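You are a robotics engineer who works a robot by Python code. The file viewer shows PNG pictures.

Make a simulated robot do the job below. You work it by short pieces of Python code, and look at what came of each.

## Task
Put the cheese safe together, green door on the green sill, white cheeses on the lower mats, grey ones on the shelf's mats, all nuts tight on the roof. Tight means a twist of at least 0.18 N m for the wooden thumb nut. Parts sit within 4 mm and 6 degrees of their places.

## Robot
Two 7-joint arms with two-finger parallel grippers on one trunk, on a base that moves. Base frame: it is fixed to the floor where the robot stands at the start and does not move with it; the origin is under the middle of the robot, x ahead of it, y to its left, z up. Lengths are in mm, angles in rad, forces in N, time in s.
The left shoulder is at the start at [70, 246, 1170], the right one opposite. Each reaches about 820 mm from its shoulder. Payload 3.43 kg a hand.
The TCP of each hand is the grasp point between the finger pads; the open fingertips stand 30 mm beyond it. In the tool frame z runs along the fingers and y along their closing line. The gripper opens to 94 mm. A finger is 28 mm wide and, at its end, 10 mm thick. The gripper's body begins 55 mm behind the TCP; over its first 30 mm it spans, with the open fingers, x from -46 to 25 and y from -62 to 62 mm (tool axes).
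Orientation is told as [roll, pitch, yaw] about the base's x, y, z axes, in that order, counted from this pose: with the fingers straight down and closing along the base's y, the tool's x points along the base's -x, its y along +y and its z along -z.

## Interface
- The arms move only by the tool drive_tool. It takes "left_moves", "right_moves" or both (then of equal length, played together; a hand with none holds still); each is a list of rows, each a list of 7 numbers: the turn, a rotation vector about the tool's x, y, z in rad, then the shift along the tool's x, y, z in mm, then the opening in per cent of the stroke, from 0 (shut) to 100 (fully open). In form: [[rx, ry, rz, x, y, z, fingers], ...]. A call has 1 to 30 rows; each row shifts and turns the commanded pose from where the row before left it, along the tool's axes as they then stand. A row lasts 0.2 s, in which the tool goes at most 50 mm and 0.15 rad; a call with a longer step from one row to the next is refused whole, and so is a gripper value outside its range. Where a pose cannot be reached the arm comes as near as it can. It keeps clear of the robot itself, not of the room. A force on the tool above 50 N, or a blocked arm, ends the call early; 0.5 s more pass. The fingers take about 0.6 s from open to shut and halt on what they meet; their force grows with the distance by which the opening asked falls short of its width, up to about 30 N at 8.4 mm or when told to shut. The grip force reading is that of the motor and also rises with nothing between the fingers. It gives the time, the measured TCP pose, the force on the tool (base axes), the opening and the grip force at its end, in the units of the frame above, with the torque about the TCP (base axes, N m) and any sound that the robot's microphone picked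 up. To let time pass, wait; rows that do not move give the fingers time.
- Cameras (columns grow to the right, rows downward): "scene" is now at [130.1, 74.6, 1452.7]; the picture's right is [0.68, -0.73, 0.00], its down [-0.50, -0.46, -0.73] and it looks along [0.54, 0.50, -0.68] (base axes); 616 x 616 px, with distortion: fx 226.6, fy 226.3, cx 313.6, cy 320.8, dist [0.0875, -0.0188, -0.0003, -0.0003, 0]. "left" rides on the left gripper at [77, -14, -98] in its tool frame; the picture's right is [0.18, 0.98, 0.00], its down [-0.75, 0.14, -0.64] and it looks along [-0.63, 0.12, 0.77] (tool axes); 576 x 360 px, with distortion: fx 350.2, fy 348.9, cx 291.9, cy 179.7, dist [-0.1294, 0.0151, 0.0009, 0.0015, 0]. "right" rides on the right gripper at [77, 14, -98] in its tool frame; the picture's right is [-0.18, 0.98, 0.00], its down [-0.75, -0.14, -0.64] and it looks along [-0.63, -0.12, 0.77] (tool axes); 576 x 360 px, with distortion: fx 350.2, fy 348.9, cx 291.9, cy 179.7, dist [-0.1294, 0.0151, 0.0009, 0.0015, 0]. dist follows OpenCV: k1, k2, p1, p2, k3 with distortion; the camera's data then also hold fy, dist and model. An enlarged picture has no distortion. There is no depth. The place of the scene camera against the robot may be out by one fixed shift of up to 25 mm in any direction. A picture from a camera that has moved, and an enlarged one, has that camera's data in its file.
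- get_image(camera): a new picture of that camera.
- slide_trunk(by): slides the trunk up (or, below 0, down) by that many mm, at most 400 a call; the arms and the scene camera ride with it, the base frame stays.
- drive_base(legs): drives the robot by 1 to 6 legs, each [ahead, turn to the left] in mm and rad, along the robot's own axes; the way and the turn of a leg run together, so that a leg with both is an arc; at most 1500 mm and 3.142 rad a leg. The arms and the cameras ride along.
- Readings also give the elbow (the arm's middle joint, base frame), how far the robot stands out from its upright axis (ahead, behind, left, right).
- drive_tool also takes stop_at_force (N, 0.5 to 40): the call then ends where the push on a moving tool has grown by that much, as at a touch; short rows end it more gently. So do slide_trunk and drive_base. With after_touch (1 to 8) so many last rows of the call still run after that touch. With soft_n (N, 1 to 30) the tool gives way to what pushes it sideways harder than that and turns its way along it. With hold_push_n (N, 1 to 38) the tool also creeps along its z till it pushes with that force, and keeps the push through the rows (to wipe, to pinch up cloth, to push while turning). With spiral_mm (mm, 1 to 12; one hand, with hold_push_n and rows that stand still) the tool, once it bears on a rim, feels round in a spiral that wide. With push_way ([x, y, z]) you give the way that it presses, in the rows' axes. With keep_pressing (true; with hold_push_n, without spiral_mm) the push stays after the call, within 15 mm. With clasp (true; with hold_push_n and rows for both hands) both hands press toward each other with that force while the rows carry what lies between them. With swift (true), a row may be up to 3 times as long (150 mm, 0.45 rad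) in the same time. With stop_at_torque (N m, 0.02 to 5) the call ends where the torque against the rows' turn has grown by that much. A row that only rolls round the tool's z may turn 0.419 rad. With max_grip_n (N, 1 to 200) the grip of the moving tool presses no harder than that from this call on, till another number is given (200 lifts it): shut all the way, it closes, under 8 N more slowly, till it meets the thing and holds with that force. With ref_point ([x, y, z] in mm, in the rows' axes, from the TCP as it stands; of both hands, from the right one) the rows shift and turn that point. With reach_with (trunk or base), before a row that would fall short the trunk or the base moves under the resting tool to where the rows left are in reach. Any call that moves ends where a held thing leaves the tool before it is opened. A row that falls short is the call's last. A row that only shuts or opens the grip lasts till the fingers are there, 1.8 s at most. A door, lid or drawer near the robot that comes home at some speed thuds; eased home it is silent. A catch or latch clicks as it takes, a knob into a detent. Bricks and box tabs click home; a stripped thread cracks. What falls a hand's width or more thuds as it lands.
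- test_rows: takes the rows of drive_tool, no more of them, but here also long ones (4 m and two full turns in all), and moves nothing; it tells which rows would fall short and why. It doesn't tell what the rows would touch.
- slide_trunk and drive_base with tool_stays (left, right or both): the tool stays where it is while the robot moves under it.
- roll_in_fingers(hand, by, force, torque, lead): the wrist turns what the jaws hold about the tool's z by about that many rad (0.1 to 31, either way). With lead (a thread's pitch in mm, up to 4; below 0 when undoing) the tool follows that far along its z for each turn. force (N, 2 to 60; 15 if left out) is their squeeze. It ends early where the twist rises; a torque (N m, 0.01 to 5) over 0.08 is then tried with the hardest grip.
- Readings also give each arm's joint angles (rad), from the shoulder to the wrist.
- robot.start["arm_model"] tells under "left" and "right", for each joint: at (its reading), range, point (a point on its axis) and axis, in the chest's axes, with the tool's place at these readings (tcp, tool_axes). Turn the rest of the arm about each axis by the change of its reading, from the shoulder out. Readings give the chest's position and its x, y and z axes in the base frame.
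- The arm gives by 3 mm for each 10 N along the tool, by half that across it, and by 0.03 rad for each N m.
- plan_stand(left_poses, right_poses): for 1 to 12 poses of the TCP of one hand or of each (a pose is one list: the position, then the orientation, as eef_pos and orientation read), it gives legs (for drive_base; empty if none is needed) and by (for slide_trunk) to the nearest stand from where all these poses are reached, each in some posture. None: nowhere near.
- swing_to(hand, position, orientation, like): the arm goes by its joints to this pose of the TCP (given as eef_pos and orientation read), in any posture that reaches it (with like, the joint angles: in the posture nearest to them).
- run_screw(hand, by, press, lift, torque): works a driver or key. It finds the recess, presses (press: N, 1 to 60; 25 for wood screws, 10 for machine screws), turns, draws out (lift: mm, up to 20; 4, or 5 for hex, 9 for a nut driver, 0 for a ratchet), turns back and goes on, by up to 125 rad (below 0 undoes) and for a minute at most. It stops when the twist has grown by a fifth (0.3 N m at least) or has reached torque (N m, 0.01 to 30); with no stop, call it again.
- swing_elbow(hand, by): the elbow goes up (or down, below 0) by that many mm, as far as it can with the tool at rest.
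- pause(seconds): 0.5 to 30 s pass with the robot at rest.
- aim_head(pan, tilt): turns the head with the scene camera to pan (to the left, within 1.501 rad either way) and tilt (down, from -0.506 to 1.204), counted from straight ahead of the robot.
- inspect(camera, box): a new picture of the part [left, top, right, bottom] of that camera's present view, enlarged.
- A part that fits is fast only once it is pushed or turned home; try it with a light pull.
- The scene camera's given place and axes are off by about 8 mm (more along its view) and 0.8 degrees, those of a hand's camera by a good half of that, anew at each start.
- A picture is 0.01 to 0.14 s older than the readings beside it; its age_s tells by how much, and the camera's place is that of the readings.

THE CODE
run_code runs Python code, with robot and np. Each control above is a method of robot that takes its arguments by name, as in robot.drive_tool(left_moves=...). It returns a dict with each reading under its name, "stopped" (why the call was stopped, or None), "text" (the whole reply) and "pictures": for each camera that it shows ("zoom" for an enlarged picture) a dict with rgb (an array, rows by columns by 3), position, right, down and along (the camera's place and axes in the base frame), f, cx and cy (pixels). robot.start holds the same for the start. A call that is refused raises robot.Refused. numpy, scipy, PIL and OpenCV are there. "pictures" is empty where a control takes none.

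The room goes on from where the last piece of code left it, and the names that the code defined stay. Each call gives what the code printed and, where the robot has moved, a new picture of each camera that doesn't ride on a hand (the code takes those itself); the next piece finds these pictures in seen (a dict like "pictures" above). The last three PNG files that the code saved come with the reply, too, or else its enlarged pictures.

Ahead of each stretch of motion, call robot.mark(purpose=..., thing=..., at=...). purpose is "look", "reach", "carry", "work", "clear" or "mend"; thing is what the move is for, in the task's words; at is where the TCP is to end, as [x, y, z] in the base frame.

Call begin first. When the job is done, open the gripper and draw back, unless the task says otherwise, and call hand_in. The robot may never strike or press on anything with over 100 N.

Request:
begin()

```text
The code runs in /workdir/runs/start0.
t: 0.0
left_eef_pos: [78.2, 612.3, 1167.0]
left_orientation: [0.0, 0.0, 0.0]
left_ft_force: [-0.4, -0.6, -0.7]
left_ft_torque: [-0.03, 0.02, 0.01]
left_grip_width: 94.0
left_grip_force: 0.0
left_joint angles: [2.704, 0.098, -1.777, 1.904, 0.909, -1.51, -1.508]
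left_elbow: [184.3, 302.0, 1428.5]
right_eef_pos: [503.2, 34.2, 1185.5]
right_orientation: [0.0, 0.0, 0.001]
right_ft_force: [0.1, -0.3, 0.0]
right_ft_torque: [0.0, 0.01, 0.0]
right_grip_width: 94.1
right_grip_force: 0.1
right_joint angles: [2.018, 0.094, 1.564, 1.155, 1.18, 2.22, -2.829]
right_elbow: [332.6, -245.7, 1296.0]
trunk travel left (down, up): [-750.0, 90.0]
robot x, y, heading: [-1.2, -1.9, -0.004]
stands out: [560.0, 272.0, 675.0, 312.0]
chest position: [0.8, 0.7, 1170.9]
chest axes: [[1.0, 0.0, -0.0001], [0.0, 1.0, -0.0002], [0.0001, 0.0002, 1.0]]
head pan, tilt: [0.749, 0.745]
at 0 s; pictures: scene
```

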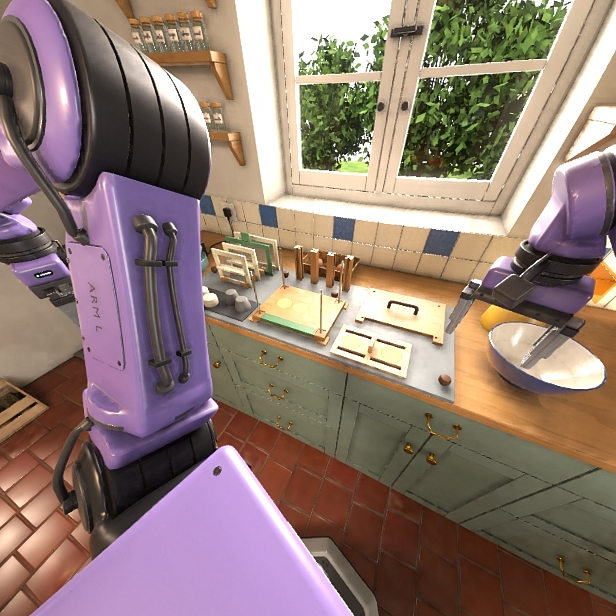

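```python
import numpy as np, json
print(robot.start.keys())
for k,v in robot.start.items():
    if k not in('pictures','text'): print(k, v)
p=robot.start['pictures']['scene']
print({k:v for k,v in p.items() if k!='rgb'})
r=robot.inspect(camera='scene',box=[190,210,470,410])
print(r['text'])
print({k:v for k,v in r['pictures']['zoom'].items() if k!='rgb'}, r['pictures']['zoom']['rgb'].shape)
```

```text
dict_keys(['stopped', 'text', 't', 'left_eef_pos', 'left_orientation', 'left_ft_force', 'left_ft_torque', 'left_grip_width', 'left_grip_force', 'left_joint angles', 'left_elbow', 'right_eef_pos', 'right_orientation', 'right_ft_force', 'right_ft_torque', 'right_grip_width', 'right_grip_force', 'right_joint angles', 'right_elbow', 'trunk travel left (down, up)', 'robot x, y, heading', 'stands out', 'chest position', 'chest axes', 'head pan, tilt', 'pictures', 'arm_model'])
stopped None
t 0.0
left_eef_pos [78.2, 612.3, 1167.0]
left_orientation [0.0, 0.0, 0.0]
left_ft_force [-0.4, -0.6, -0.7]
left_ft_torque [-0.03, 0.02, 0.01]
left_grip_width 94.0
left_grip_force 0.0
left_joint angles [2.704, 0.098, -1.777, 1.904, 0.909, -1.51, -1.508]
left_elbow [184.3, 302.0, 1428.5]
right_eef_pos [503.2, 34.2, 1185.5]
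right_orientation [0.0, 0.0, 0.001]
right_ft_force [0.1, -0.3, 0.0]
right_ft_torque [0.0, 0.01, 0.0]
right_grip_width 94.1
right_grip_force 0.1
right_joint angles [2.018, 0.094, 1.564, 1.155, 1.18, 2.22, -2.829]
right_elbow [332.6, -245.7, 1296.0]
trunk travel left (down, up) [-750.0, 90.0]
robot x, y, heading [-1.2, -1.9, -0.004]
stands out [560.0, 272.0, 675.0, 312.0]
chest position [0.8, 0.7, 1170.9]
chest axes [[1.0, 0.0, -0.0001], [0.0, 1.0, -0.0002], [0.0001, 0.0002, 1.0]]
head pan, tilt [0.749, 0.745]
arm_model {'left': {'at': [2.70439, 0.09809, -1.77622, 1.90415, 0.91001, -1.51006, -1.50709], 'range': [[-1.15192, 2.96706], [-0.40143, 2.56563], [-2.56563, 2.56563], [0.03491, 2.51327], [-2.86234, 2.86234], [-2.86234, 2.86234], [-3.00197, 3.00197]], 'point': [[69.9, 176.8, 0.1], [69.9, 246.1, 0.1], [106.5, 254.5, 78.4], [185.2, 303.2, 261.2], [157.2, 410.6, 254.8], [77.5, 612.7, 187.7], [77.5, 612.7, 132.7]], 'axis': [[0.0, -1.0, -0.0002], [-0.906, -0.0001, 0.4233], [-0.4213, -0.0977, -0.9016], [-0.8785, -0.2031, 0.4325], [0.3508, -0.8887, 0.2953], [0.8641, -0.0555, 0.5002], [-0.0001, -0.0005, 1.0]], 'slides': [False, False, False, False, False, False, False], 'tcp': [77.5, 612.8, -2.3], 'tool_axes': [[-1.0, 0.0001, -0.0001], [0.0001, 1.0, 0.0005], [0.0001, 0.0005, -1.0]]}, 'right': {'at': [2.0169, 0.0939, 1.56329, 1.15593, 1.18037, 2.22058, -2.82848], 'range': [[-1.15192, 2.96706], [-0.40143, 2.56563], [-2.56563, 2.56563], [0.03491, 2.51327], [-2.86234, 2.86234], [-2.86234, 2.86234], [-3.00197, 3.00197]], 'point': [[69.9, -177.3, 0.0], [69.9, -246.5, 0.0], [147.9, -254.7, 37.3], [332.5, -244.1, 125.4], [403.2, -165.1, 158.5], [503.8, 33.5, 205.0], [503.8, 33.5, 150.0]], 'axis': [[0.0, -1.0, -0.0002], [0.4315, 0.0002, -0.9021], [0.8981, -0.0938, 0.4296], [-0.4309, 0.0073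, 0.9024], [0.4424, 0.8733, 0.2041], [-0.2665, 0.8245, -0.4992], [-0.0006, 0.001, -1.0]], 'slides': [False, False, False, False, False, False, False], 'tcp': [503.7, 33.7, 14.9], 'tool_axes': [[-1.0, 0.0005, 0.0006], [0.0005, 1.0, 0.001], [-0.0006, 0.001, -1.0]]}}
{'position': array([ 130.1,   74.6, 1452.7]), 'right': array([ 6.807e-01, -7.325e-01,  1.000e-04]), 'down': array([-0.497 , -0.4619, -0.7346]), 'along': array([ 0.5382,  0.5   , -0.6785]), 'f': 226.6, 'cx': 313.6, 'cy': 320.8, 'fy': 226.3, 'dist': array([ 0.0875, -0.0188, -0.0003, -0.0003,  0.    ]), 'model': 'radial', 'age_s': 0.032}
2.27 times; it has an f, cx and cy of its own
{'position': array([ 130.1,   74.6, 1452.7]), 'right': array([ 6.807e-01, -7.325e-01,  1.000e-04]), 'down': array([-0.497 , -0.4619, -0.7346]), 'along': array([ 0.5382,  0.5   , -0.6785]), 'f': 513.6, 'cx': 273.4, 'cy': 331.2, 'age_s': 0.032} (616, 616, 3)
at 0 s; pictures: 002_zoom.png
```

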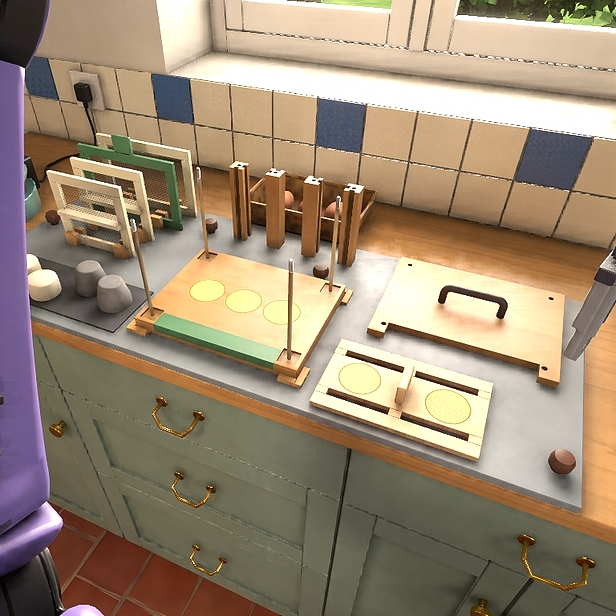

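```python
from PIL import Image
def zoom(box,name,cam='scene'):
    r=robot.inspect(camera=cam,box=box)
    p=r['pictures']['zoom']
    Image.fromarray(p['rgb']).save(name+'.png')
    return p
Z={}
Z['a']=zoom([195,225,295,325],'za')
Z['b']=zoom([245,255,355,365],'zb')
Z['c']=zoom([280,225,380,325],'zc')
```

```text
at 0 s; pictures: za.png, zb.png, zc.png
```

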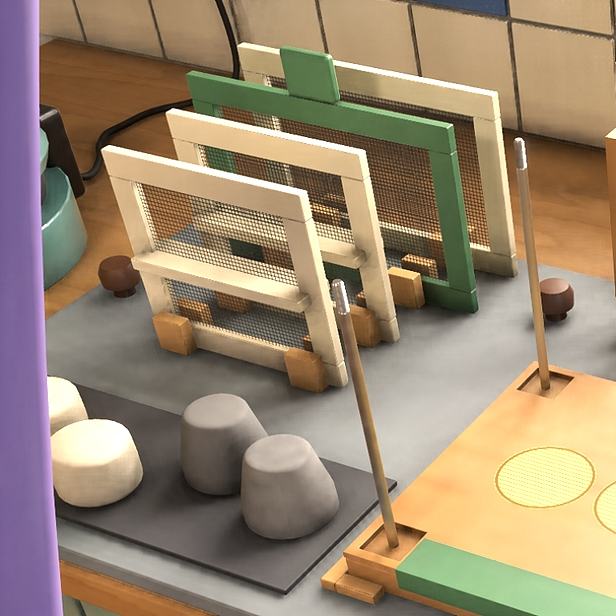

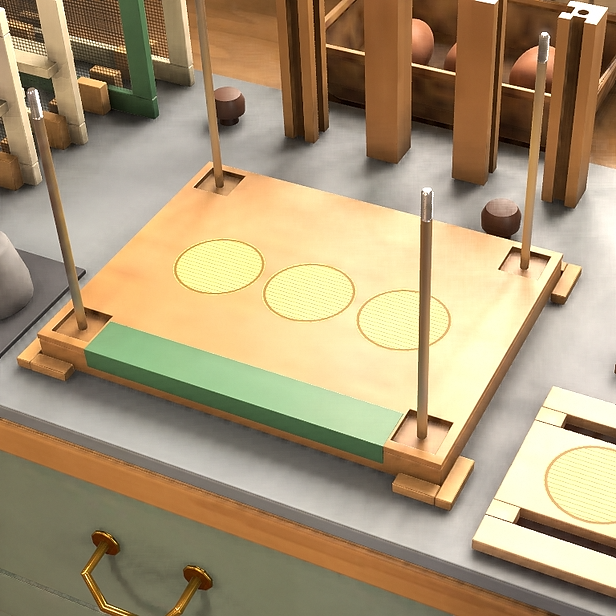

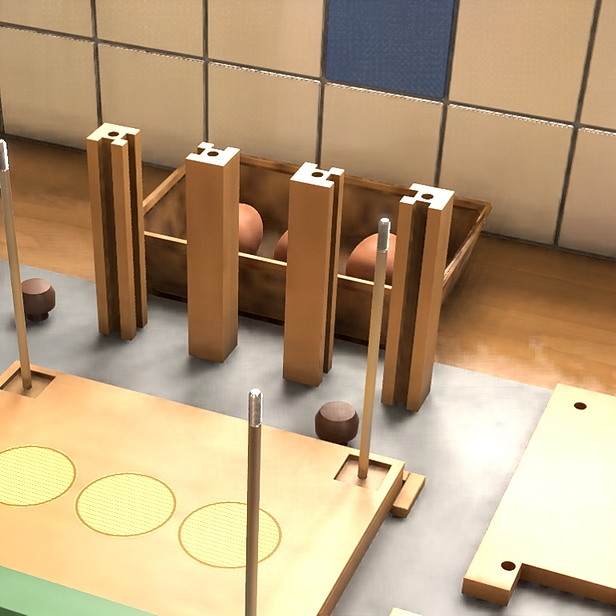

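```python
Z['d']=zoom([320,300,420,400],'zd')
Z['e']=zoom([350,270,460,380],'ze')
Z['f']=zoom([185,255,265,335],'zf')
```

```text
at 0 s; pictures: zd.png, ze.png, zf.png
```

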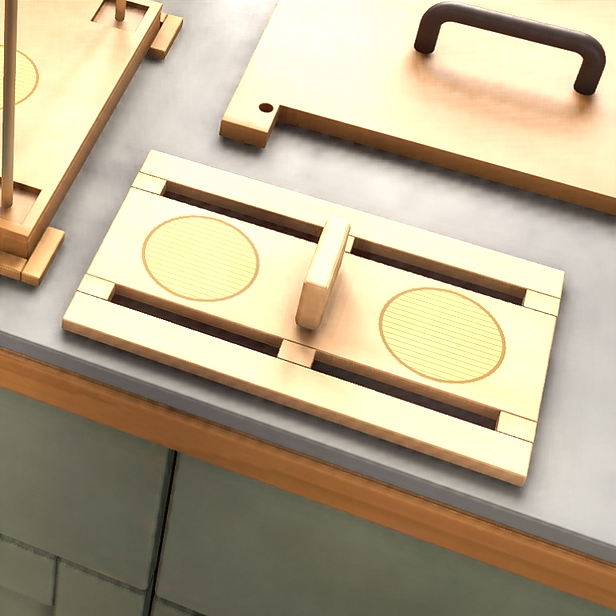

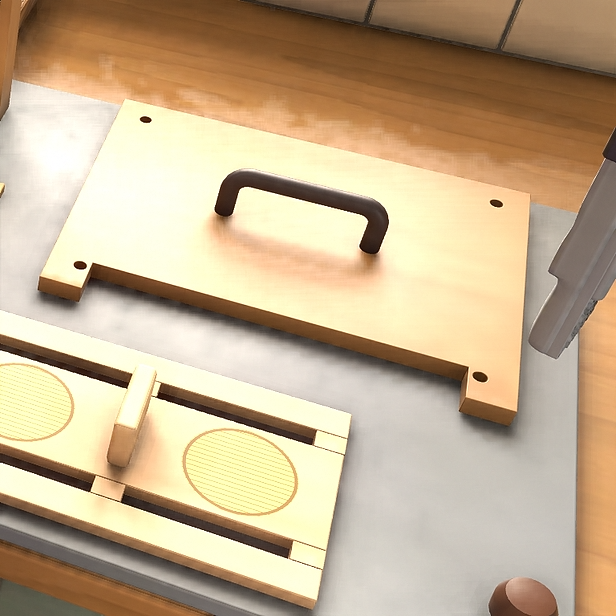

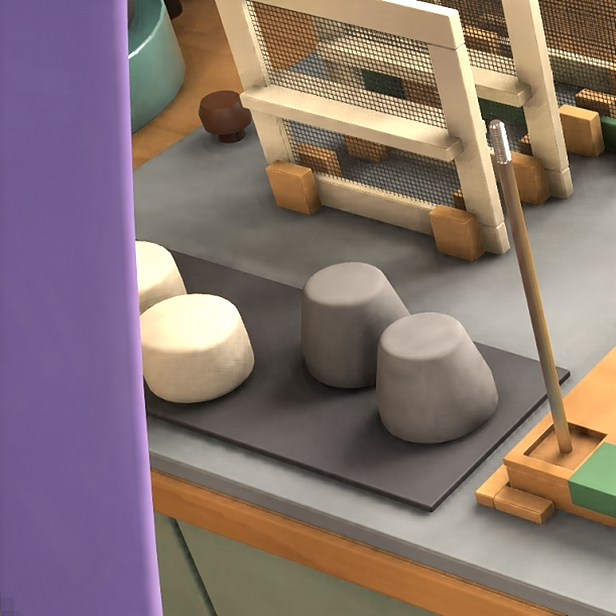

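```python
import cv2
def img(cam,name=None):
    r=robot.get_image(camera=cam)
    p=r['pictures'][cam]
    if name: Image.fromarray(p['rgb']).save(name+'.png')
    return p
L0=img('left','l0'); R0=img('right','r0'); S0=img('scene')
for p in (L0,R0): print({k:v for k,v in p.items() if k!='rgb'})
import inspect as _i
print([m for m in dir(robot) if not m.startswith('_')])
```

```text
{'position': array([1.1000e+00, 5.9900e+02, 1.2649e+03]), 'right': array([-1.833e-01,  9.830e-01, -1.000e-04]), 'down': array([0.7541, 0.1406, 0.6416]), 'along': array([ 0.6308,  0.1175, -0.7671]), 'f': 350.2, 'cx': 291.9, 'cy': 179.7, 'fy': 348.9, 'dist': array([-0.1294,  0.0151,  0.0009,  0.0015,  0.    ]), 'model': 'radial', 'age_s': 0.042}
{'position': array([ 426.4,   48.5, 1282.8]), 'right': array([0.1844, 0.9828, 0.0015]), 'down': array([ 0.7538, -0.1424,  0.6415]), 'along': array([ 0.6307, -0.1171, -0.7672]), 'f': 350.2, 'cx': 291.9, 'cy': 179.7, 'fy': 348.9, 'dist': array([-0.1294,  0.0151,  0.0009,  0.0015,  0.    ]), 'model': 'radial', 'age_s': 0.032}
['Refused', 'start']
at 0 s; pictures: l0.png, r0.png
```

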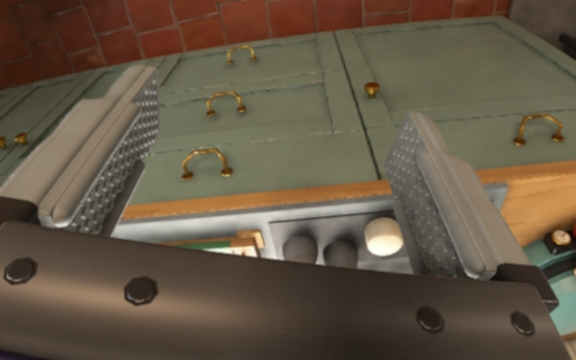

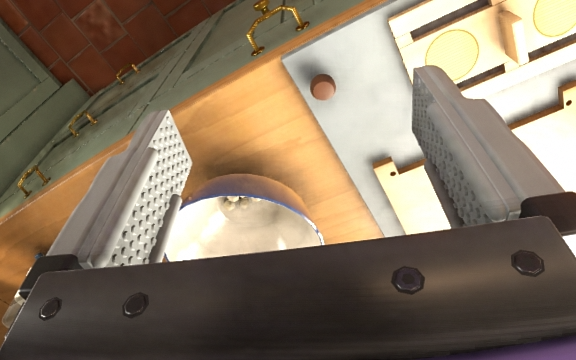

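```python
def ray(p,u,v):
    fx=p['f']; fy=p.get('fy',fx)
    if 'dist' in p and p['dist'] is not None:
        K=np.array([[fx,0,p['cx']],[0,fy,p['cy']],[0,0,1.]])
        x,y=cv2.undistortPointsIter(np.array([[[u,v]]],float),K,np.array(p['dist'],float),None,None,(cv2.TERM_CRITERIA_COUNT|cv2.TERM_CRITERIA_EPS,100,1e-10))[0,0]
    else:
        x=(u-p['cx'])/fx; y=(v-p['cy'])/fy
    d=x*np.array(p['right'])+y*np.array(p['down'])+np.array(p['along'])
    return np.array(p['position'],float), d/np.linalg.norm(d)
def onz(p,u,v,z):
    o,d=ray(p,u,v); return o+d*(z-o[2])/d[2]
def tri(*obs):
    A=np.zeros((3,3));b=np.zeros(3);rs=[]
    for p,u,v in obs:
        o,d=ray(p,u,v); M=np.eye(3)-np.outer(d,d); A+=M; b+=M@o; rs.append((o,M))
    X=np.linalg.solve(A,b)
    return X,[round(float(np.linalg.norm(M@(X-o))),1) for o,M in rs]
def proj(p,X):
    X=np.atleast_2d(np.array(X,float))-np.array(p['position'])
    c=np.stack([X@np.array(p['right']),X@np.array(p['down']),X@np.array(p['along'])],1)
    fx=p['f']; fy=p.get('fy',fx)
    K=np.array([[fx,0,p['cx']],[0,fy,p['cy']],[0,0,1.]])
    dist=np.array(p['dist'],float) if 'dist' in p else np.zeros(5)
    uv,_=cv2.projectPoints(c,np.zeros(3),np.zeros(3),K,dist)
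    return uv[:,0,:]
np.set_printoptions(precision=1,suppress=True)
Z0=r['pictures']['zoom'] if False else None
Z['all']=zoom([190,210,470,410],'zall')
print('nut',tri((Z['all'],561,461),(R0,322,87)))
print('mat corner',tri((Z['all'],581,511),(R0,282,57)))
print('roof hole',tri((Z['e'],480,377),(R0,393,173)))
print('roof hole2',tri((Z['e'],80,265),(R0,568,102)))
print('shelf mat',tri((Z['d'],442,335),(R0,453,55)))
print('white',tri((Z['f'],197,320),(L0,383,238)))
print('slate corner',tri((Z['f'],432,509),(L0,269,222)))
RZ=zoom([280,0,576,200],'rz','right'); LZ=zoom([150,150,530,300],'lz','left')
```

```text
nut (array([576.8,  55.1, 965.8]), [4.4, 4.4])
mat corner (array([545.2,  18.7, 949.6]), [1.9, 1.9])
roof hole (array([708.3, 124.5, 958.4]), [4.6, 4.6])
roof hole2 (array([653.5, 337.9, 942.5]), [4.7, 4.7])
shelf mat (array([573.3, 188.2, 949.2]), [4.1, 4.1])
white (array([365.6, 805. , 940.2]), [10.8, 10.8])
slate corner (array([378.1, 637.2, 919.9]), [6.9, 6.9])
at 0 s; pictures: zall.png, rz.png, lz.png
```

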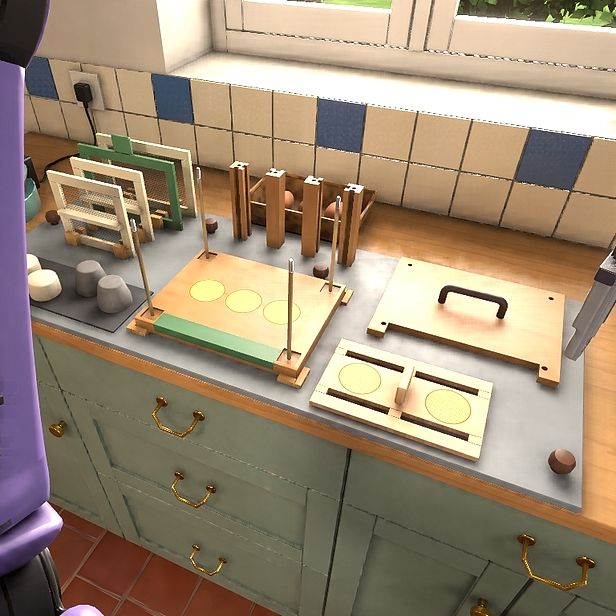

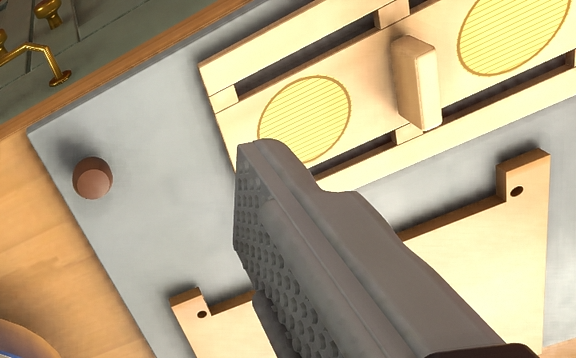

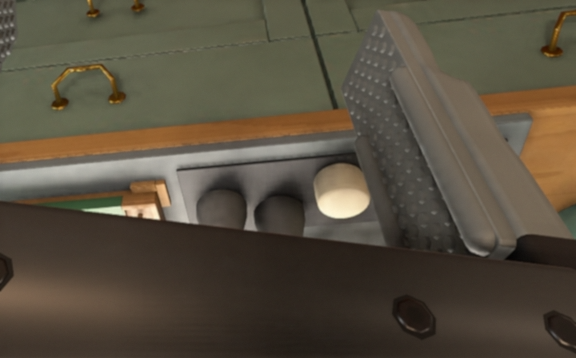

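```python
zc=935
A=Z['all']
pts={'matFR':(581,511,0),'matF2':(60,335,0),'matBR':(588,300,0),'edge1':(600,545,-5),'edge2':(40,325,-5),
'rodFL':(151,315,12),'rodFR':(290,358,12),'rodBL':(206,256,12),'rodBR':(331,291,12),
'post1':(241,240,0),'post2':(276,247,0),'post3':(310,255,0),'post4':(346,265,0),
'nut1':(561,466,10),'nut2':(320,273,10),'nut3':(211,227,10),'nut4':(52,219,10),
'shelf':(403,395,10),'roof':(472,312,10),'grey1':(114,300,10),'grey2':(90,285,10),'white1':(44,290,10),
'side1R':(130,258,0),'side1L':(70,247,0),'side2R':(153,244,0),'doorR':(182,231,0),'backR':(195,216,0),'wall1':(400,208,0),'wall2':(600,240,0)}
P={k:onz(A,u,v,zc+h) for k,(u,v,h) in pts.items()}
for k,v in P.items(): print(k,v)
d=P['matF2']-P['matFR']; print(np.degrees(np.arctan2(-d[0],d[1])))
d=P['rodFL']-P['rodFR']; print(np.degrees(np.arctan2(-d[0],d[1])),np.linalg.norm(d))
d=P['rodBL']-P['rodBR']; print(np.degrees(np.arctan2(-d[0],d[1])),np.linalg.norm(d))
d=P['rodBL']-P['rodFL']; print(np.degrees(np.arctan2(d[1],d[0])),np.linalg.norm(d))
d=P['rodBR']-P['rodFR']; print(np.degrees(np.arctan2(d[1],d[0])),np.linalg.norm(d))
```

```text
matFR [557.2  19.  935. ]
matF2 [320.6 680.8 935. ]
matBR [934.9 139.4 935. ]
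edge1 [535.9  -9.4 930. ]
edge2 [313.4 729.  930. ]
rodFL [432.3 606.4 947. ]
rodFR [507.  393.6 947. ]
rodBL [592.1 662.5 947. ]
rodBR [662.2 444.3 947. ]
post1 [681.3 668.  935. ]
post2 [708.2 605.2 935. ]
post3 [730.5 544.  935. ]
post4 [749.5 479.  935. ]
nut1 [589.8  56.3 945. ]
nut2 [689.9 489.  945. ]
nut3 [663.6 729.2 945. ]
nut4 [476.4 972.9 945. ]
shelf [557.7 244.6 945. ]
roof [769.6 257.1 945. ]
grey1 [416.1 679.6 945. ]
grey2 [411.8 740.3 945. ]
white1 [354.6 782.7 945. ]
side1R [508.1 769.6 935. ]
side1L [454.9 877.7 935. ]
side2R [562.9 775.8 935. ]
doorR [627.3 771.5 935. ]
backR [680.1 795.5 935. ]
wall1 [980.7 518.1 935. ]
wall2 [1130.9  184.4  935. ]
19.6732919014494
19.34564804910932 225.4711297411689
17.812698898791115 229.16601672226847
19.352139030576396 169.37426759659292
18.08452992371009 163.28321018370218
at 0 s; pictures: none, as the robot has not moved
```

```python
from scipy.spatial.transform import Rotation as Rot
from scipy.optimize import least_squares
AM=robot.start['arm_model']
R_DOWN=np.diag([-1.,1,-1])
def rpy2R(o): return Rot.from_euler('xyz',o).as_matrix()@R_DOWN
def R2rpy(R): return Rot.from_matrix(R@R_DOWN.T).as_euler('xyz')
def rod(a,t):
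    K=np.array([[0,-a[2],a[1]],[a[2],0,-a[0]],[-a[1],a[0],0]]); return np.eye(3)+np.sin(t)*K+(1-np.cos(t))*K@K
MOD={}
for h in('left','right'):
    m=AM[h]; ax=np.array(m['axis']); ax/=np.linalg.norm(ax,axis=1)[:,None]
    MOD[h]=dict(at=np.array(m['at']),rng=np.array(m['range']),pt=np.array(m['point']),ax=ax,tcp=np.array(m['tcp']),R=np.array(m['tool_axes']).T)
def fk(h,q,full=False):
    m=MOD[h]; R=np.eye(3); t=np.zeros(3); ps=[]; axs=[]
    for i in range(7):
        ps.append(R@m['pt'][i]+t); axs.append(R@m['ax'][i])
        Ri=rod(m['ax'][i],q[i]-m['at'][i]); ti=m['pt'][i]-Ri@m['pt'][i]
        t=R@ti+t; R=R@Ri
    p=R@m['tcp']+t; Rt=R@m['R']
    return (p,Rt,np.array(ps),np.array(axs)) if full else (p,Rt)
def ik(h,p,R,q0,it=100):
    m=MOD[h]; q=np.array(q0,float); lo=m['rng'][:,0]+.03; hi=m['rng'][:,1]-.03
    for k in range(it):
        pp,RR,ps,axs=fk(h,q,True)
        e=np.r_[(p-pp)/300,Rot.from_matrix(R@RR.T).as_rotvec()]
        if np.linalg.norm(e)<1e-4: break
        J=np.vstack([np.cross(axs,pp-ps).T/300,axs.T])
        free=np.ones(7,bool)
        for _ in range(3):
            Jf=J*free
            dq=Jf.T@np.linalg.solve(Jf@Jf.T+1e-3*np.eye(6),e)
            bad=((q<=lo+1e-6)&(dq<0))|((q>=hi-1e-6)&(dq>0))
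            if not bad.any(): break
            free&=~bad
        n=np.abs(dq).max()
        if n>.3: dq*=.3/n
        q=np.clip(q+dq,lo,hi)
    return q,np.linalg.norm(e[:3])*300,np.linalg.norm(e[3:])
for h in MOD:
    m=MOD[h]
    print(h,np.linalg.norm(m['pt'][3]-m['pt'][1]),np.linalg.norm(m['pt'][5]-m['pt'][3]),np.linalg.norm(m['pt'][5]-m['pt'][1]))
    q=m['at'].copy(); 
    for q4 in (0.05,0.3,0.6,1.0):
        q[3]=q4; _,_,ps,_=fk(h,q,True); print(q4,np.linalg.norm(ps[5]-ps[1]))
for uv in [(330,538),(370,595),(300,540),(378,614)]:
    print([onz(S0,*uv,z) for z in (150,250,350)])
th=0.33
def pose(p,z,yaw=th): return [float(p[0]),float(p[1]),z,0,0,yaw]
Lp=[pose(P['white1'],965),pose((640,880),1080),pose((640,880),1150),pose(P['nut4'],965),pose(P['rodBL'],1290),pose(P['post1'],1080),pose(P['rodFL'],1290),pose((548,527),980)]
Rp=[pose(P['roof'],990),pose(P['shelf'],975),pose(P['nut1'],965),pose(P['post4'],1080),pose(P['rodBR'],1290),pose(P['rodFR'],1290),pose((548,527),1190)]
try:
    r=robot.plan_stand(left_poses=Lp,right_poses=Rp); print(r['text'])
except Exception as e: print(e)
```

```text
left 291.08024666747826 335.8448897928924 411.8823618461951
0.05 625.3909086485605
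0.3 625.9872537704099
0.6 613.8851102690099
1.0 576.5160860314608
right 291.01491370718446 335.77017437527115 555.6025647888965
0.05 625.2399321851124
0.3 625.8561998076782
0.6 613.7806169712811
1.0 576.4505015434993
[array([260.2, 104.6, 150. ]), array([250.2, 102.3, 250. ]), array([240.2, 100. , 350. ])]
[array([249.9, -87.2, 150. ]), array([240.7, -74.8, 250. ]), array([231.5, -62.3, 350. ])]
[array([173.9, 189.4, 150. ]), array([170.5, 180.6, 250. ]), array([167.2, 171.8, 350. ])]
[array([ 234.2, -128.4,  150. ]), array([ 226.2, -112.8,  250. ]), array([218.2, -97.2, 350. ])]
legs: None
by: None
at 0 s; pictures: scene
```

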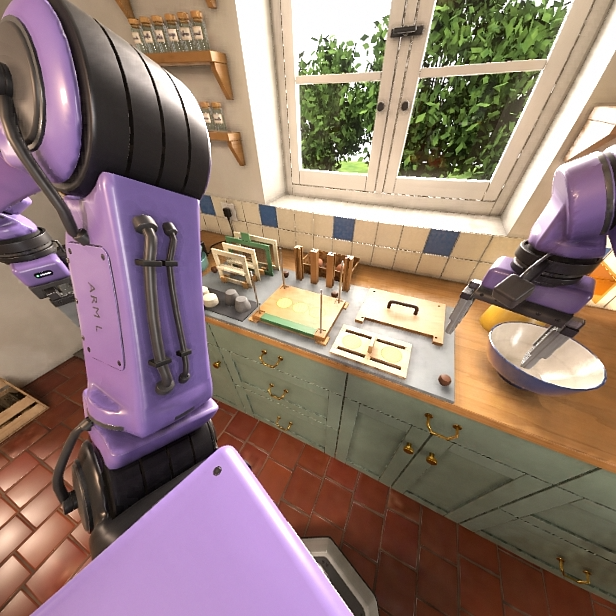

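```python
Z['r1']=zoom([260,0,420,100],'r1','right')
Z['l1']=zoom([220,190,380,290],'l1','left')
Z['l2']=zoom([400,150,560,250],'l2','left')
```

```text
at 0 s; pictures: r1.png, l1.png, l2.png
```

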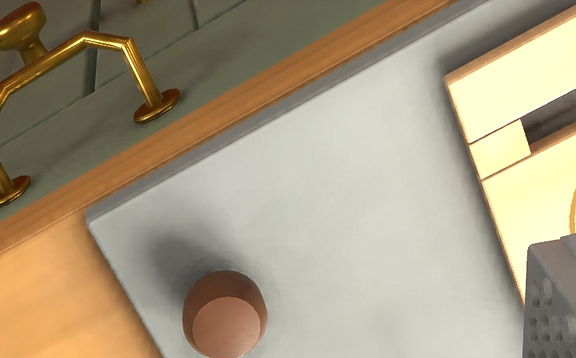

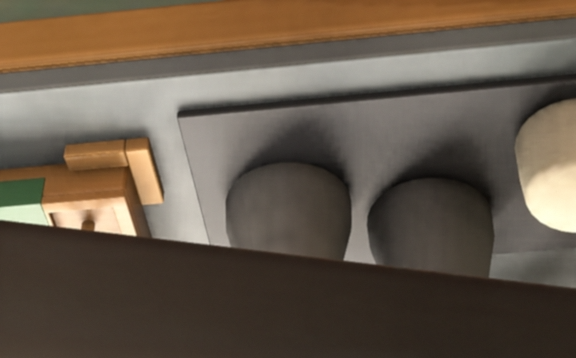

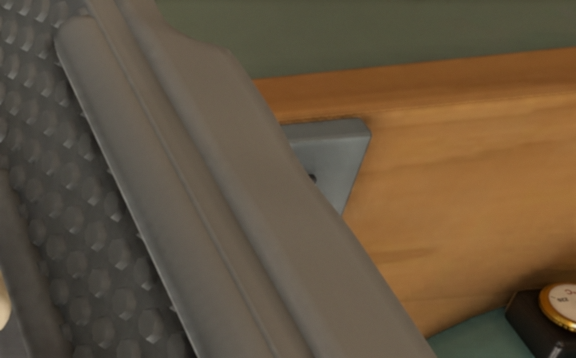

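```python
for z in (910,920,930,940,950):
    a=[onz(Z['r1'],88,223,z),onz(Z['r1'],486,0,z),onz(Z['l1'],0,92,z),onz(Z['l1'],576,39,z),onz(Z['l2'],370,135,z)]
    a=np.array(a)[:,:2]; c=a.mean(0); u,s,vt=np.linalg.svd(a-c); n=vt[1]*np.sign(vt[1][0]); t=np.array([-n[1],n[0]])
    print(z,np.degrees(np.arctan2(n[1],n[0])).round(2),a@n,a@t)
    a=np.array([onz(Z['all'],581,506,z),onz(Z['f'],152,452,z),onz(Z['b'],0,410,z),onz(Z['b'],560,612,z)])[:,:2]
    print('   scene',a@n,a@t)
```

```text
910 18.23 [538.  537.2 537.  538.2 537.4] [-164.5  -29.3  413.2  648.9  830.3]
   scene [560.6 552.  549.6 549.1] [-165.1  645.2  470.5  113.9]
920 18.69 [533.5 533.8 530.5 533.6 534.2] [-166.7  -35.2  413.3  642.4  818.7]
   scene [551.7 549.6 545.9 542.6] [-165.9  629.4  458.   108. ]
930 19.16 [529.  530.3 524.2 528.9 530.9] [-168.9  -41.   413.5  635.9  807.1]
   scene [542.7 547.1 542.1 536.1] [-166.7  613.7  445.5  102.1]
940 19.64 [524.5 526.8 517.9 524.3 527.6] [-171.2  -46.9  413.7  629.4  795.5]
   scene [533.8 544.5 538.1 529.4] [-167.5  597.9  433.    96.3]
950 20.12 [519.9 523.2 511.7 519.7 524.3] [-173.5  -52.9  414.   623.   783.9]
   scene [524.8 541.7 534.1 522.8] [-168.2  582.2  420.6   90.5]
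at 0 s; pictures: none, as the robot has not moved
```

```python
PRIOR={'scene':(15.,0.014),'left':(3.,0.008),'right':(3.,0.008)}
CAL={c:np.zeros(6) for c in PRIOR}
for k in 'abcdef': Z[k]['cam']='scene'
Z['all']['cam']='scene'; Z['r1']['cam']='right'; RZ['cam']='right'; Z['l1']['cam']='left'; Z['l2']['cam']='left'; R0['cam']='right'; L0['cam']='left'; S0['cam']='scene'; LZ['cam']='left'
def cal(p,c=None):
    c=CAL[p['cam']] if c is None else c
    M=np.stack([p['right'],p['down'],p['along']],1)
    U,_,Vt=np.linalg.svd(M); M=U@Vt
    M2=M@Rot.from_rotvec(c[3:6]).as_matrix()
    q=dict(p); q['position']=np.array(p['position'])+M@c[:3]; q['right'],q['down'],q['along']=M2.T
    return q
obs=[ # name, pic, u, v
('matFR',Z['all'],581,506),('matFR',Z['r1'],88,223),
('shFR',Z['d'],526,478),('shFR',Z['r1'],448,84),
('rhFR',Z['e'],480,377),('rhFR',RZ,202,314),
('rhFL',Z['e'],80,265),('rhFL',RZ,517,191),
('shm',Z['d'],442,334),('shm',RZ,304,122),
('slate',Z['f'],432,507),('slate',Z['l1'],179,118),
('foot',Z['f'],476,494),('foot',Z['l1'],163,203),
('sill',Z['f'],569,484),('sill',Z['l1'],40,205),
]
obs=[o for o in obs if o[0] not in('foot','sill')]
names=sorted({o[0] for o in obs})
cams=list(PRIOR)
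def res(x):
    C={c:x[6*i:6*i+6] for i,c in enumerate(cams)}; X=x[18:].reshape(-1,3); r=[]
    for nme,p,u,v in obs:
        r+=list((proj(cal(p,C[p['cam']]),X[names.index(nme)])[0]-[u,v])/2)
    for c in cams: r+=list(C[c][:3]/PRIOR[c][0])+list(C[c][3:]/PRIOR[c][1])
    g=lambda n:X[names.index(n)]
    r+=[(g('rhFR')[2]-g('rhFL')[2])/.3,(g('shFR')[2]-g('shm')[2])/.3,(g('slate')[2]-g('matFR')[2]-4)/2,(g('shFR')[2]-g('matFR')[2]-9)/3,(g('rhFR')[2]-g('matFR')[2]-12)/3]
    return np.array(r)
x0=np.r_[np.zeros(18),np.concatenate([tri(*[(p,u,v) for n,p,u,v in obs if n==nm])[0] for nm in names])]
s=least_squares(res,x0,x_scale='jac')
for i,c in enumerate(cams): CAL[c]=s.x[6*i:6*i+6]; print(c,CAL[c][:3],np.degrees(CAL[c][3:]).round(2))
for n,X in zip(names,s.x[18:].reshape(-1,3)): print(n,X)
print(s.fun.round(1))
```

```text
scene [ -2.6   7.7 -10.4] [-0.2 -0.2  0.1]
left [ 0.1  0.7 -0.1] [-0.1  0.  -0. ]
right [ 0.1 -0.4  0.4] [ 0.  -0.  -0.1]
matFR [557.9  13.1 921.5]
rhFL [654.5 340.5 933.3]
rhFR [726.5 125.3 933.3]
shFR [534.  124.5 929.5]
shm [580.  190.7 929.5]
slate [369.3 634.6 925.4]
[-0.2  0.9  0.2  0.2  0.3 -0.3  0.1 -0.2 -0.1 -0.  -0.2  0.1  0.1 -0.2
 -0.  -0.2 -0.2  0.  -0.2  0.2 -0.   0.1  0.   0.1 -0.2  0.5 -0.7 -0.2
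 -0.2  0.2  0.   0.2 -0.  -0.3  0.  -0.   0.  -0.1  0.1  0.  -0.1 -0.3
  0.  -0.  -0.  -0.3 -0.1]
at 0 s; pictures: none, as the robot has not moved
```

```python
zc=920; th=np.radians(18.4); N=np.array([np.cos(th),np.sin(th),0]); T=np.array([-np.sin(th),np.cos(th),0])
def nt(X): return np.array([X@N,X@T,X[2]])
def height(p,base,u,v):
    o,d=ray(p,u,v); s=((base-o)[:2]@d[:2])/(d[:2]@d[:2]); return (o+s*d)[2]
za,zb,zcz,zd,ze,zf=[cal(Z[k]) for k in 'abcdef']
for nm,b,t_ in [('FL',(82,327),(33,90)),('FR',(422,436),(427,189)),('BR',(524,266),(545,33))]:
    X=onz(zb,*b,zc+12); print('rod',nm,nt(X),height(zb,X,*t_))
X=onz(za,545,388,zc+12); print('rod BL',nt(X),height(za,X,520,140))
for nm,b,t_ in [('p1',(133,339),(127,145)),('p2',(222,361),(223,165)),('p3',(319,386),(327,187)),('p4',(418,411),(443,209))]:
    X=onz(zcz,*b,zc); print(nm,nt(X),height(zcz,X,*t_))
for nm,b,t_,t2 in [('side1',(337,388),(300,196),(102,150)),('side2',(388,343),(359,154),(167,115)),('door',(471,313),(447,128),(187,77)),('back',(511,278),(493,95),(237,47))]:
    X=onz(za,*b,zc); h=height(za,X,*t_); print(nm,nt(X),h,nt(onz(za,*t2,h)))
for nm,uv in [('FL',(62,322)),('FR',(526,478)),('BR',(564,271)),('BL',(150,150))]: print('shelf',nm,nt(onz(zd,*uv,zc+8)))
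for nm,uv in [('FL',(80,265)),('FR',(480,377)),('BR',(496,203)),('BL',(146,119))]: print('roof',nm,nt(onz(ze,*uv,zc+12)))
for nm,uv in [('1',(219,266)),('2',(308,292)),('3',(404,320))]: print('mat',nm,nt(onz(zb,*uv,zc+18)))
A=cal(Z['all'])
for k in ('nut1','nut2','nut3','nut4','grey1','grey2','white1','wall1','wall2','matBR'): print(k,nt(onz(A,*pts[k][:2],zc+pts[k][2])))
```

```text
rod FL [601.4 448.7 932. ] 1099.6063293241718
rod FR [602.  218.1 932. ] 1101.6449924027386
rod BR [772.4 218.3 932. ] 1100.1676644422068
rod BL [769.6 447.2 932. ] 1099.3961890532557
p1 [865.1 419.  920. ] 1061.535460306299
p2 [865.7 351.8 920. ] 1061.526043005525
p3 [865.1 281.3 920. ] 1061.8851539595044
p4 [865.2 212.8 920. ] 1062.5459549698508
side1 [728.1 581.4 920. ] 1055.9774080249517 [ 729.6  728.5 1056. ]
side2 [786.6 581.6 920. ] 1056.523512445756 [ 785.   724.6 1056.5]
door [842.6 550.2 920. ] 1056.0894435433552 [ 838.3  753.3 1056.1]
back [895.1 549.1 920. ] 1056.9913616969227 [ 891.6  753.6 1057. ]
shelf FL [544.5 164.6 928. ]
shelf FR [546.8 -50.4 928. ]
shelf BR [677.1 -49.9 928. ]
shelf BL [675.  165.2 928. ]
roof FL [729.7 116.8 932. ]
roof FR [ 730.5 -111.   932. ]
roof BR [ 897.8 -110.6  932. ]
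roof BL [896.9 116.3 932. ]
mat 1 [683.5 397.1 938. ]
mat 2 [683.6 332.1 938. ]
mat 3 [683.8 265.5 938. ]
nut1 [ 574.8 -138.9  930. ]
nut2 [812.5 250.9 930. ]
nut3 [865.1 494.  930. ]
nut4 [762.7 794.2 930. ]
grey1 [608.5 526.9 930. ]
grey2 [624.1 587.8 930. ]
white1 [582.2 648.2 930. ]
wall1 [1102.7  184.5  920. ]
wall2 [1139.1 -188.2  920. ]
matBR [ 935.7 -169.   920. ]
at 0 s; pictures: none, as the robot has not moved
```

```python
S0c=cal(S0); L0c=cal(L0); R0c=cal(R0)
for nm,a,b in [('h1',(177,432),(206,151)),('h2',(194,502),(225,93)),('h3',(207,570),(240,46)),('h1foot',(160,402),(227,172)),('knob',(57,429),(372,88))]:
    X,e=tri((A,*a),(L0c,*b)); print(nm,nt(X),e)
print('nut2',nt(onz(zb,501,217,936)),nt(onz(zb,501,236,922)),'nut3',nt(onz(zb,229,103,936)))
print('base corners',[nt(onz(zb,*uv,938)) for uv in [(563,256),(208,163),(445,466),(38,335)]])
tasks={'p1':(865,419,1055),'p2':(865,352,1055),'p3':(865,281,1055),'p4':(865,213,1055),'back':(893,651,1050),'nut2':(815,251,955),'nut3':(865,494,955),'nut4':(763,794,955),'roof':(814,3,975),'nut1':(575,-139,955),'roofp':(686,333,1170)}
best=[]
for bn in (205,215):
  for bt in range(150,420,10):
    for dl in range(-10,25,1):
        d=np.radians(dl); f=np.array([np.cos(d),-np.sin(d),0]); l=np.array([np.sin(d),np.cos(d),0]); o=np.array([bn,bt,1250.])
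        sh={'L':o+70*f+246*l,'R':o+70*f-246*l}; D={}
        for k,v in tasks.items():
            w=np.array(v)+[0,0,190]; dd={h:np.linalg.norm(w-s) for h,s in sh.items()}
            h='R' if k=='roofp' else min(dd,key=dd.get); D[k]=(h,round(dd[h]))
        best.append((max(v[1] for v in D.values()),bn,bt,dl,D))
best.sort(key=lambda x:x[0])
for b in best[:4]+[b for b in best if b[1]==205][:3]+[b for b in best if b[3]==0][:2]: print(b)
```

```text
h1 [516.  373.8 775.9] [1.7, 1.7]
h2 [517.7 372.4 550.5] [3.0, 3.0]
h3 [511.1 371.8 254.5] [3.3, 3.3]
h1foot [535.5 411.5 813.4] [0.3, 0.3]
knob [521.2 688.4 602.8] [0.6, 0.6]
nut2 [811.8 249.6 936. ] [809.4 247.8 922. ] nut3 [864.4 492.5 936. ]
base corners [array([785.5, 196.4, 938. ]), array([784., 464., 938.]), array([580.8, 195.4, 938. ]), array([578.7, 464.2, 938. ])]
(588, 215, 240, 12, {'p1': ('L', 532), 'p2': ('L', 543), 'p3': ('L', 562), 'p4': ('L', 588), 'back': ('L', 588), 'nut2': ('L', 537), 'nut3': ('L', 541), 'nut4': ('L', 550), 'roof': ('R', 588), 'nut1': ('R', 379), 'roofp': ('R', 582)})
(592, 215, 230, 12, {'p1': ('L', 532), 'p2': ('L', 541), 'p3': ('L', 559), 'p4': ('L', 583), 'back': ('L', 592), 'nut2': ('L', 533), 'nut3': ('L', 542), 'nut4': ('L', 556), 'roof': ('R', 589), 'nut1': ('R', 376), 'roofp': ('R', 588)})
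(592, 215, 240, 11, {'p1': ('L', 537), 'p2': ('L', 547), 'p3': ('L', 566), 'p4': ('L', 592), 'back': ('L', 591), 'nut2': ('L', 541), 'nut3': ('L', 545), 'nut4': ('L', 551), 'roof': ('R', 584), 'nut1': ('R', 375), 'roofp': ('R', 579)})
(592, 215, 250, 12, {'p1': ('L', 533), 'p2': ('L', 545), 'p3': ('L', 565), 'p4': ('L', 592), 'back': ('L', 585), 'nut2': ('L', 541), 'nut3': ('L', 541), 'nut4': ('L', 544), 'roof': ('R', 588), 'nut1': ('R', 383), 'roofp': ('R', 576)})
(598, 205, 240, 12, {'p1': ('L', 542), 'p2': ('L', 552), 'p3': ('L', 571), 'p4': ('L', 597), 'back': ('L', 598), 'nut2': ('L', 546), 'nut3': ('L', 551), 'nut4': ('L', 557), 'roof': ('R', 598), 'nut1': ('R', 388), 'roofp': ('R', 590)})
(601, 205, 230, 12, {'p1': ('L', 542), 'p2': ('L', 550), 'p3': ('L', 568), 'p4': ('L', 593), 'back': ('L', 601), 'nut2': ('L', 542), 'nut3': ('L', 552), 'nut4': ('L', 563), 'roof': ('R', 598), 'nut1': ('R', 385), 'roofp': ('R', 596)})
(601, 205, 240, 11, {'p1': ('L', 547), 'p2': ('L', 557), 'p3': ('L', 576), 'p4': ('L', 601), 'back': ('L', 601), 'nut2': ('L', 550), 'nut3': ('L', 555), 'nut4': ('L', 559), 'roof': ('R', 594), 'nut1': ('R', 384), 'roofp': ('R', 586)})
(618, 215, 320, 0, {'p1': ('L', 598), 'p2': ('L', 618), 'p3': ('R', 616), 'p4': ('R', 596), 'back': ('L', 614), 'nut2': ('R', 569), 'nut3': ('L', 594), 'nut4': ('L', 540), 'roof': ('R', 540), 'nut1': ('R', 375), 'roofp': ('R', 490)})
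(619, 215, 310, 0, {'p1': ('L', 596), 'p2': ('L', 615), 'p3': ('R', 619), 'p4': ('R', 599), 'back': ('L', 615), 'nut2': ('R', 572), 'nut3': ('L', 593), 'nut4': ('L', 544), 'roof': ('R', 539), 'nut1': ('R', 369), 'roofp': ('R', 495)})
at 0 s; pictures: none, as the robot has not moved
```

```python
for uv in [(0,378),(80,352),(48,412),(0,440),(0,520),(0,590),(60,540)]: print(uv,onz(S0c,*uv,0))
def Rz(a): return Rot.from_euler('z',a).as_matrix()
def W(n,t,z): return n*N+t*T+np.array([0,0,z])
def Rt(psi): return Rz(th+np.radians(psi))@R_DOWN
BASE=W(220,240,1250); HD=th-np.radians(12)
print(BASE,HD)
rng=np.random.default_rng(0)
def sols(h,p,R,base=BASE,hd=HD,n=24):
    pc=Rz(-hd)@(p-base); Rc=Rz(-hd)@R; out=[]
    m=MOD[h]
    for i in range(n):
        q0=m['at'] if i==0 else rng.uniform(m['rng'][:,0],m['rng'][:,1])
        q,e1,e2=ik(h,pc,Rc,q0,60)
        if e1<1 and e2<.005: out.append(q)
    return out
np.set_printoptions(precision=2,suppress=True,linewidth=160)
def follow(h,wps,q,base=BASE,hd=HD):
    cur=None
    for nm,(n,t,z,psi) in wps:
        tgt=np.array([n,t,z,psi],float); worst=0
        steps=[tgt] if cur is None else [cur+(tgt-cur)*s for s in np.linspace(0,1,12)[1:]]
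        for s in steps:
            q,e1,e2=ik(h,Rz(-hd)@(W(*s[:3])-base),Rz(-hd)@Rt(s[3]),q); worst=max(worst,e1,e2*300)
        cur=tgt; el=fk(h,q,True)[2][3]
        print(f'{nm:8s} err {worst:5.1f}',q,el.round())
    return q
wl=[('start',(400,750,1250,-6)),('nut2',(812,250,960,0)),('p1',(865,419,1055,0)),('p1up',(865,419,1250,0)),('BL',(771,448,1250,0)),('BLd',(771,448,1067,0)),('p2',(865,352,1055,0)),('p2up',(865,352,1250,0)),('FR',(602,218,1250,0)),('FRd',(602,218,1067,0)),('p3',(865,281,1055,0)),('FL',(602,448,1250,0)),('FLd',(602,448,1067,0)),('p4',(865,213,1055,0)),('p4up',(865,213,1250,0)),('BR',(771,218,1250,0)),
('door',(840,651,1080,-90)),('doorup',(601,333,1245,-90)),('doord',(601,333,1098,-90)),('white',(590,700,965,-90)),('wp',(684,333,975,-90)),('back',(893,651,1050,-90)),('backup',(771,333,1215,-90)),('s1',(729,654,1050,-90)),('s1up',(686,448,1215,0)),('s2',(786,654,1050,90)),('s2up',(686,218,1215,0))]
q=follow('left',wl,MOD['left']['at'])
wr=[('start',(700,150,1250,-12)),('shelf',(611,57,965,0)),('shup',(611,57,1160,0)),('shp',(686,333,1160,0)),('shd',(686,333,1040,0)),('roof',(814,3,975,90)),('roofup',(814,3,1170,90)),('roofp',(686,333,1170,90)),('roof-',(814,3,975,-90)),('roofp-',(686,333,1170,-90)),('nut1',(575,-139,955,0)),('nFR',(602,218,1130,0)),('nBR',(771,218,1130,0))]
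q=follow('right',wr,MOD['right']['at'])
```

```text
(0, 378) [-641.4 2337.7    0. ]
(80, 352) [-234.9 2231.3    0. ]
(48, 412) [-475.8 1784.8    0. ]
(0, 440) [-678.6 1768.1    0. ]
(0, 520) [-710.7 1279.1    0. ]
(0, 590) [-736.3  980.5   -0. ]
(60, 540) [-541.4  989.9   -0. ]
[ 133.   297.2 1250. ] 0.11170107212763708
start    err   0.0 [ 2.65 -0.14 -1.85  2.17  0.89 -1.52 -1.47] [199. 234. 261.]
nut2     err 211.8 [ 2.11 -0.37 -0.1   1.33  0.63 -0.93  0.45] [318. 144. 113.]
p1       err   0.0 [ 2.26 -0.05 -0.25  1.33  0.58 -1.13  0.24] [311. 238. 162.]
p1up     err   0.0 [ 2.51 -0.03 -0.24  1.12  0.68 -1.69  0.51] [265. 245. 216.]
BL       err   0.0 [ 2.84 -0.09 -0.28  1.63  0.61 -1.48  0.34] [182. 227. 268.]
BLd      err   0.0 [ 2.55 -0.07 -0.25  1.82  0.51 -0.91  0.08] [254. 234. 225.]
p2       err   0.0 [ 2.23 -0.15 -0.18  1.27  0.59 -1.16  0.38] [314. 208. 154.]
p2up     err   0.0 [ 2.47 -0.1  -0.15  1.05  0.7  -1.72  0.65] [273. 221. 207.]
FR       err   0.0 [ 2.94  0.22  0.73  1.92  0.1  -1.45  1.45] [150. 289. 277.]
FRd      err   0.0 [ 2.66  0.03  0.62  2.11 -0.26 -0.81  1.35] [226. 238. 246.]
p3       err   0.0 [ 2.11  0.16  0.47  1.15 -0.19 -1.29  0.97] [331. 279. 125.]
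FL       err   0.0 [ 2.93  1.29  0.8   2.25 -0.15 -2.28  1.94] [112. 519.  94.]
FLd      err   0.0 [ 2.56  1.52  0.6   2.48 -0.93 -1.88  1.74] [108. 534.  14.]
p4       err   0.0 [ 1.84  0.18  0.99  0.94 -0.56 -1.58  1.29] [353. 275.  62.]
p4up     err   0.0 [ 2.05  0.06  1.07  0.61 -0.19 -2.14  1.42] [334. 237. 122.]
BR       err   0.0 [ 2.28  0.33  1.07  1.3  -0.26 -1.9   1.61] [293. 316. 174.]
door     err   0.0 [ 1.83  1.25  1.28  1.3  -0.88 -1.89 -0.72] [186. 512.  23.]
doorup   err   0.0 [ 2.32  0.97  1.39  2.17 -0.26 -2.1   0.56] [211. 468. 125.]
doord    err   0.0 [ 1.98  1.04  1.29  2.36 -0.81 -1.79  0.48] [230. 482.  61.]
white    err   2.6 [ 1.97  2.22  1.05  2.13 -1.29 -1.86 -0.79] [-67. 492. -73.]
wp       err   0.0 [ 1.9   0.85  0.95  2.04 -1.15 -1.35  0.13] [273. 448.  52.]
back     err   0.0 [ 1.84  0.99  1.03  0.94 -0.75 -1.69 -0.96] [247. 475.  34.]
backup   err   0.0 [ 2.29  0.71  1.05  1.61 -0.44 -1.89 -0.01] [257. 415. 145.]
s1       err   0.0 [ 2.29  1.67  0.87  1.81 -0.99 -1.96 -0.56] [ 77. 536. -19.]
s1up     err   0.0 [ 2.5   1.21  1.01  2.04 -0.42 -2.15  1.72] [157. 509.  90.]
s2       err   0.0 [ 2.29  1.41  0.74  1.57 -0.93 -1.75  2.42] [134. 529.  27.]
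s2up     err   0.0 [ 2.24  0.51  1.23  1.72 -0.42 -1.83  1.88] [285. 362. 158.]
start    err   0.0 [ 1.99  0.21  1.59  1.34  1.18  2.19 -2.75] [ 334. -278.  117.]
shelf    err   0.0 [ 1.47  0.69  1.4   1.99  0.9   1.66 -2.53] [ 310. -408.  -30.]
shup     err   0.0 [ 1.84  0.7   1.58  1.98  1.15  2.03 -2.74] [ 302. -410.   64.]
shp      err   0.0 [ 1.83 -0.32  1.58  0.99  1.15  2.01 -2.7 ] [ 327. -128.   69.]
shd      err   0.0 [ 1.59 -0.3   1.48  1.06  1.07  1.81 -2.56] [ 338. -132.    3.]
roof     err 300.7 [ 2.5   0.14  0.26  1.63  1.46  0.17 -2.97] [ 265. -278.  213.]
roofup   err 390.1 [ 2.89  0.32  0.29  1.76  1.46  0.29 -2.97] [ 167. -330.  261.]
roofp    err 374.6 [ 2.62  0.4   1.04  1.79  1.46  1.02 -2.97] [ 221. -336.  232.]
roof-    err 279.6 [ 1.63  0.22  1.14  0.94  1.43  1.51 -1.56] [ 358. -284.    5.]
roofp-   err   0.0 [ 2.   -0.33  1.38  0.98  1.5   1.87 -1.11] [ 312. -124.  106.]
nut1     err   0.0 [ 2.01  1.15  0.76  2.06  1.16  1.33 -2.88] [ 203. -503.   39.]
nFR      err   0.0 [ 2.05  0.18  1.35  1.79  1.52  1.63 -2.33] [ 331. -270.  127.]
nBR      err   0.0 [ 1.92 -0.17  1.21  0.91  1.55  1.78 -2.92] [ 337. -171.   87.]
at 0 s; pictures: none, as the robot has not moved
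```

```python
PICS={}
def snap(name,cam,box=None,save=True):
    if box is None: p=robot.get_image(camera=cam)['pictures'][cam]
    else: p=robot.inspect(camera=cam,box=[int(round(b)) for b in box])['pictures']['zoom']
    p=dict(p); p['cam']=cam; PICS[name]=p
    if save: Image.fromarray(p['rgb']).save(name+'.png')
    return p
ST={}
def upd(r,show=True):
    for k,v in r.items():
        if k not in('pictures','text'): ST[k]=v
    if show: print(r['text'])
    return r
upd(robot.start,False)
robot.mark(purpose='reach',thing='cheese safe parts on the counter',at=[142,914,1247])
upd(robot.slide_trunk(by=80),False)
upd(robot.drive_base(legs=[[0,1.15]]))
snap('d1r','right'); snap('d1s','scene',save=False)
```

```text
t: 5.2
left_eef_pos: [-535.4, 308.8, 1247.5]
left_orientation: [0.0, -0.001, 1.173]
left_ft_force: [-0.2, -0.5, 0.8]
left_ft_torque: [0.0, -0.01, -0.03]
left_grip_width: 94.0
left_grip_force: 0.0
left_joint angles: [2.705, 0.099, -1.775, 1.901, 0.909, -1.511, -1.504]
left_elbow: [-209.3, 287.9, 1511.7]
right_eef_pos: [164.8, 479.2, 1264.0]
right_orientation: [0.0, 0.002, 1.173]
right_ft_force: [0.4, -0.3, 0.1]
right_ft_torque: [0.0, 0.0, 0.02]
right_grip_width: 94.1
right_grip_force: 0.1
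right_joint angles: [2.019, 0.093, 1.56, 1.154, 1.183, 2.218, -2.829]
right_elbow: [354.2, 214.0, 1374.8]
trunk travel left (down, up): [-830.0, 10.0]
robot x, y, heading: [0.0, -2.0, 1.179]
stands out: [561.0, 272.0, 675.0, 312.0]
chest position: [0.8, 0.6, 1249.7]
chest axes: [[0.3863, 0.9224, -0.0004], [-0.9224, 0.3863, 0.0003], [0.0004, 0.0003, 1.0]]
head pan, tilt: [0.749, 0.745]
at 5 s; pictures: scene, d1r.png
```

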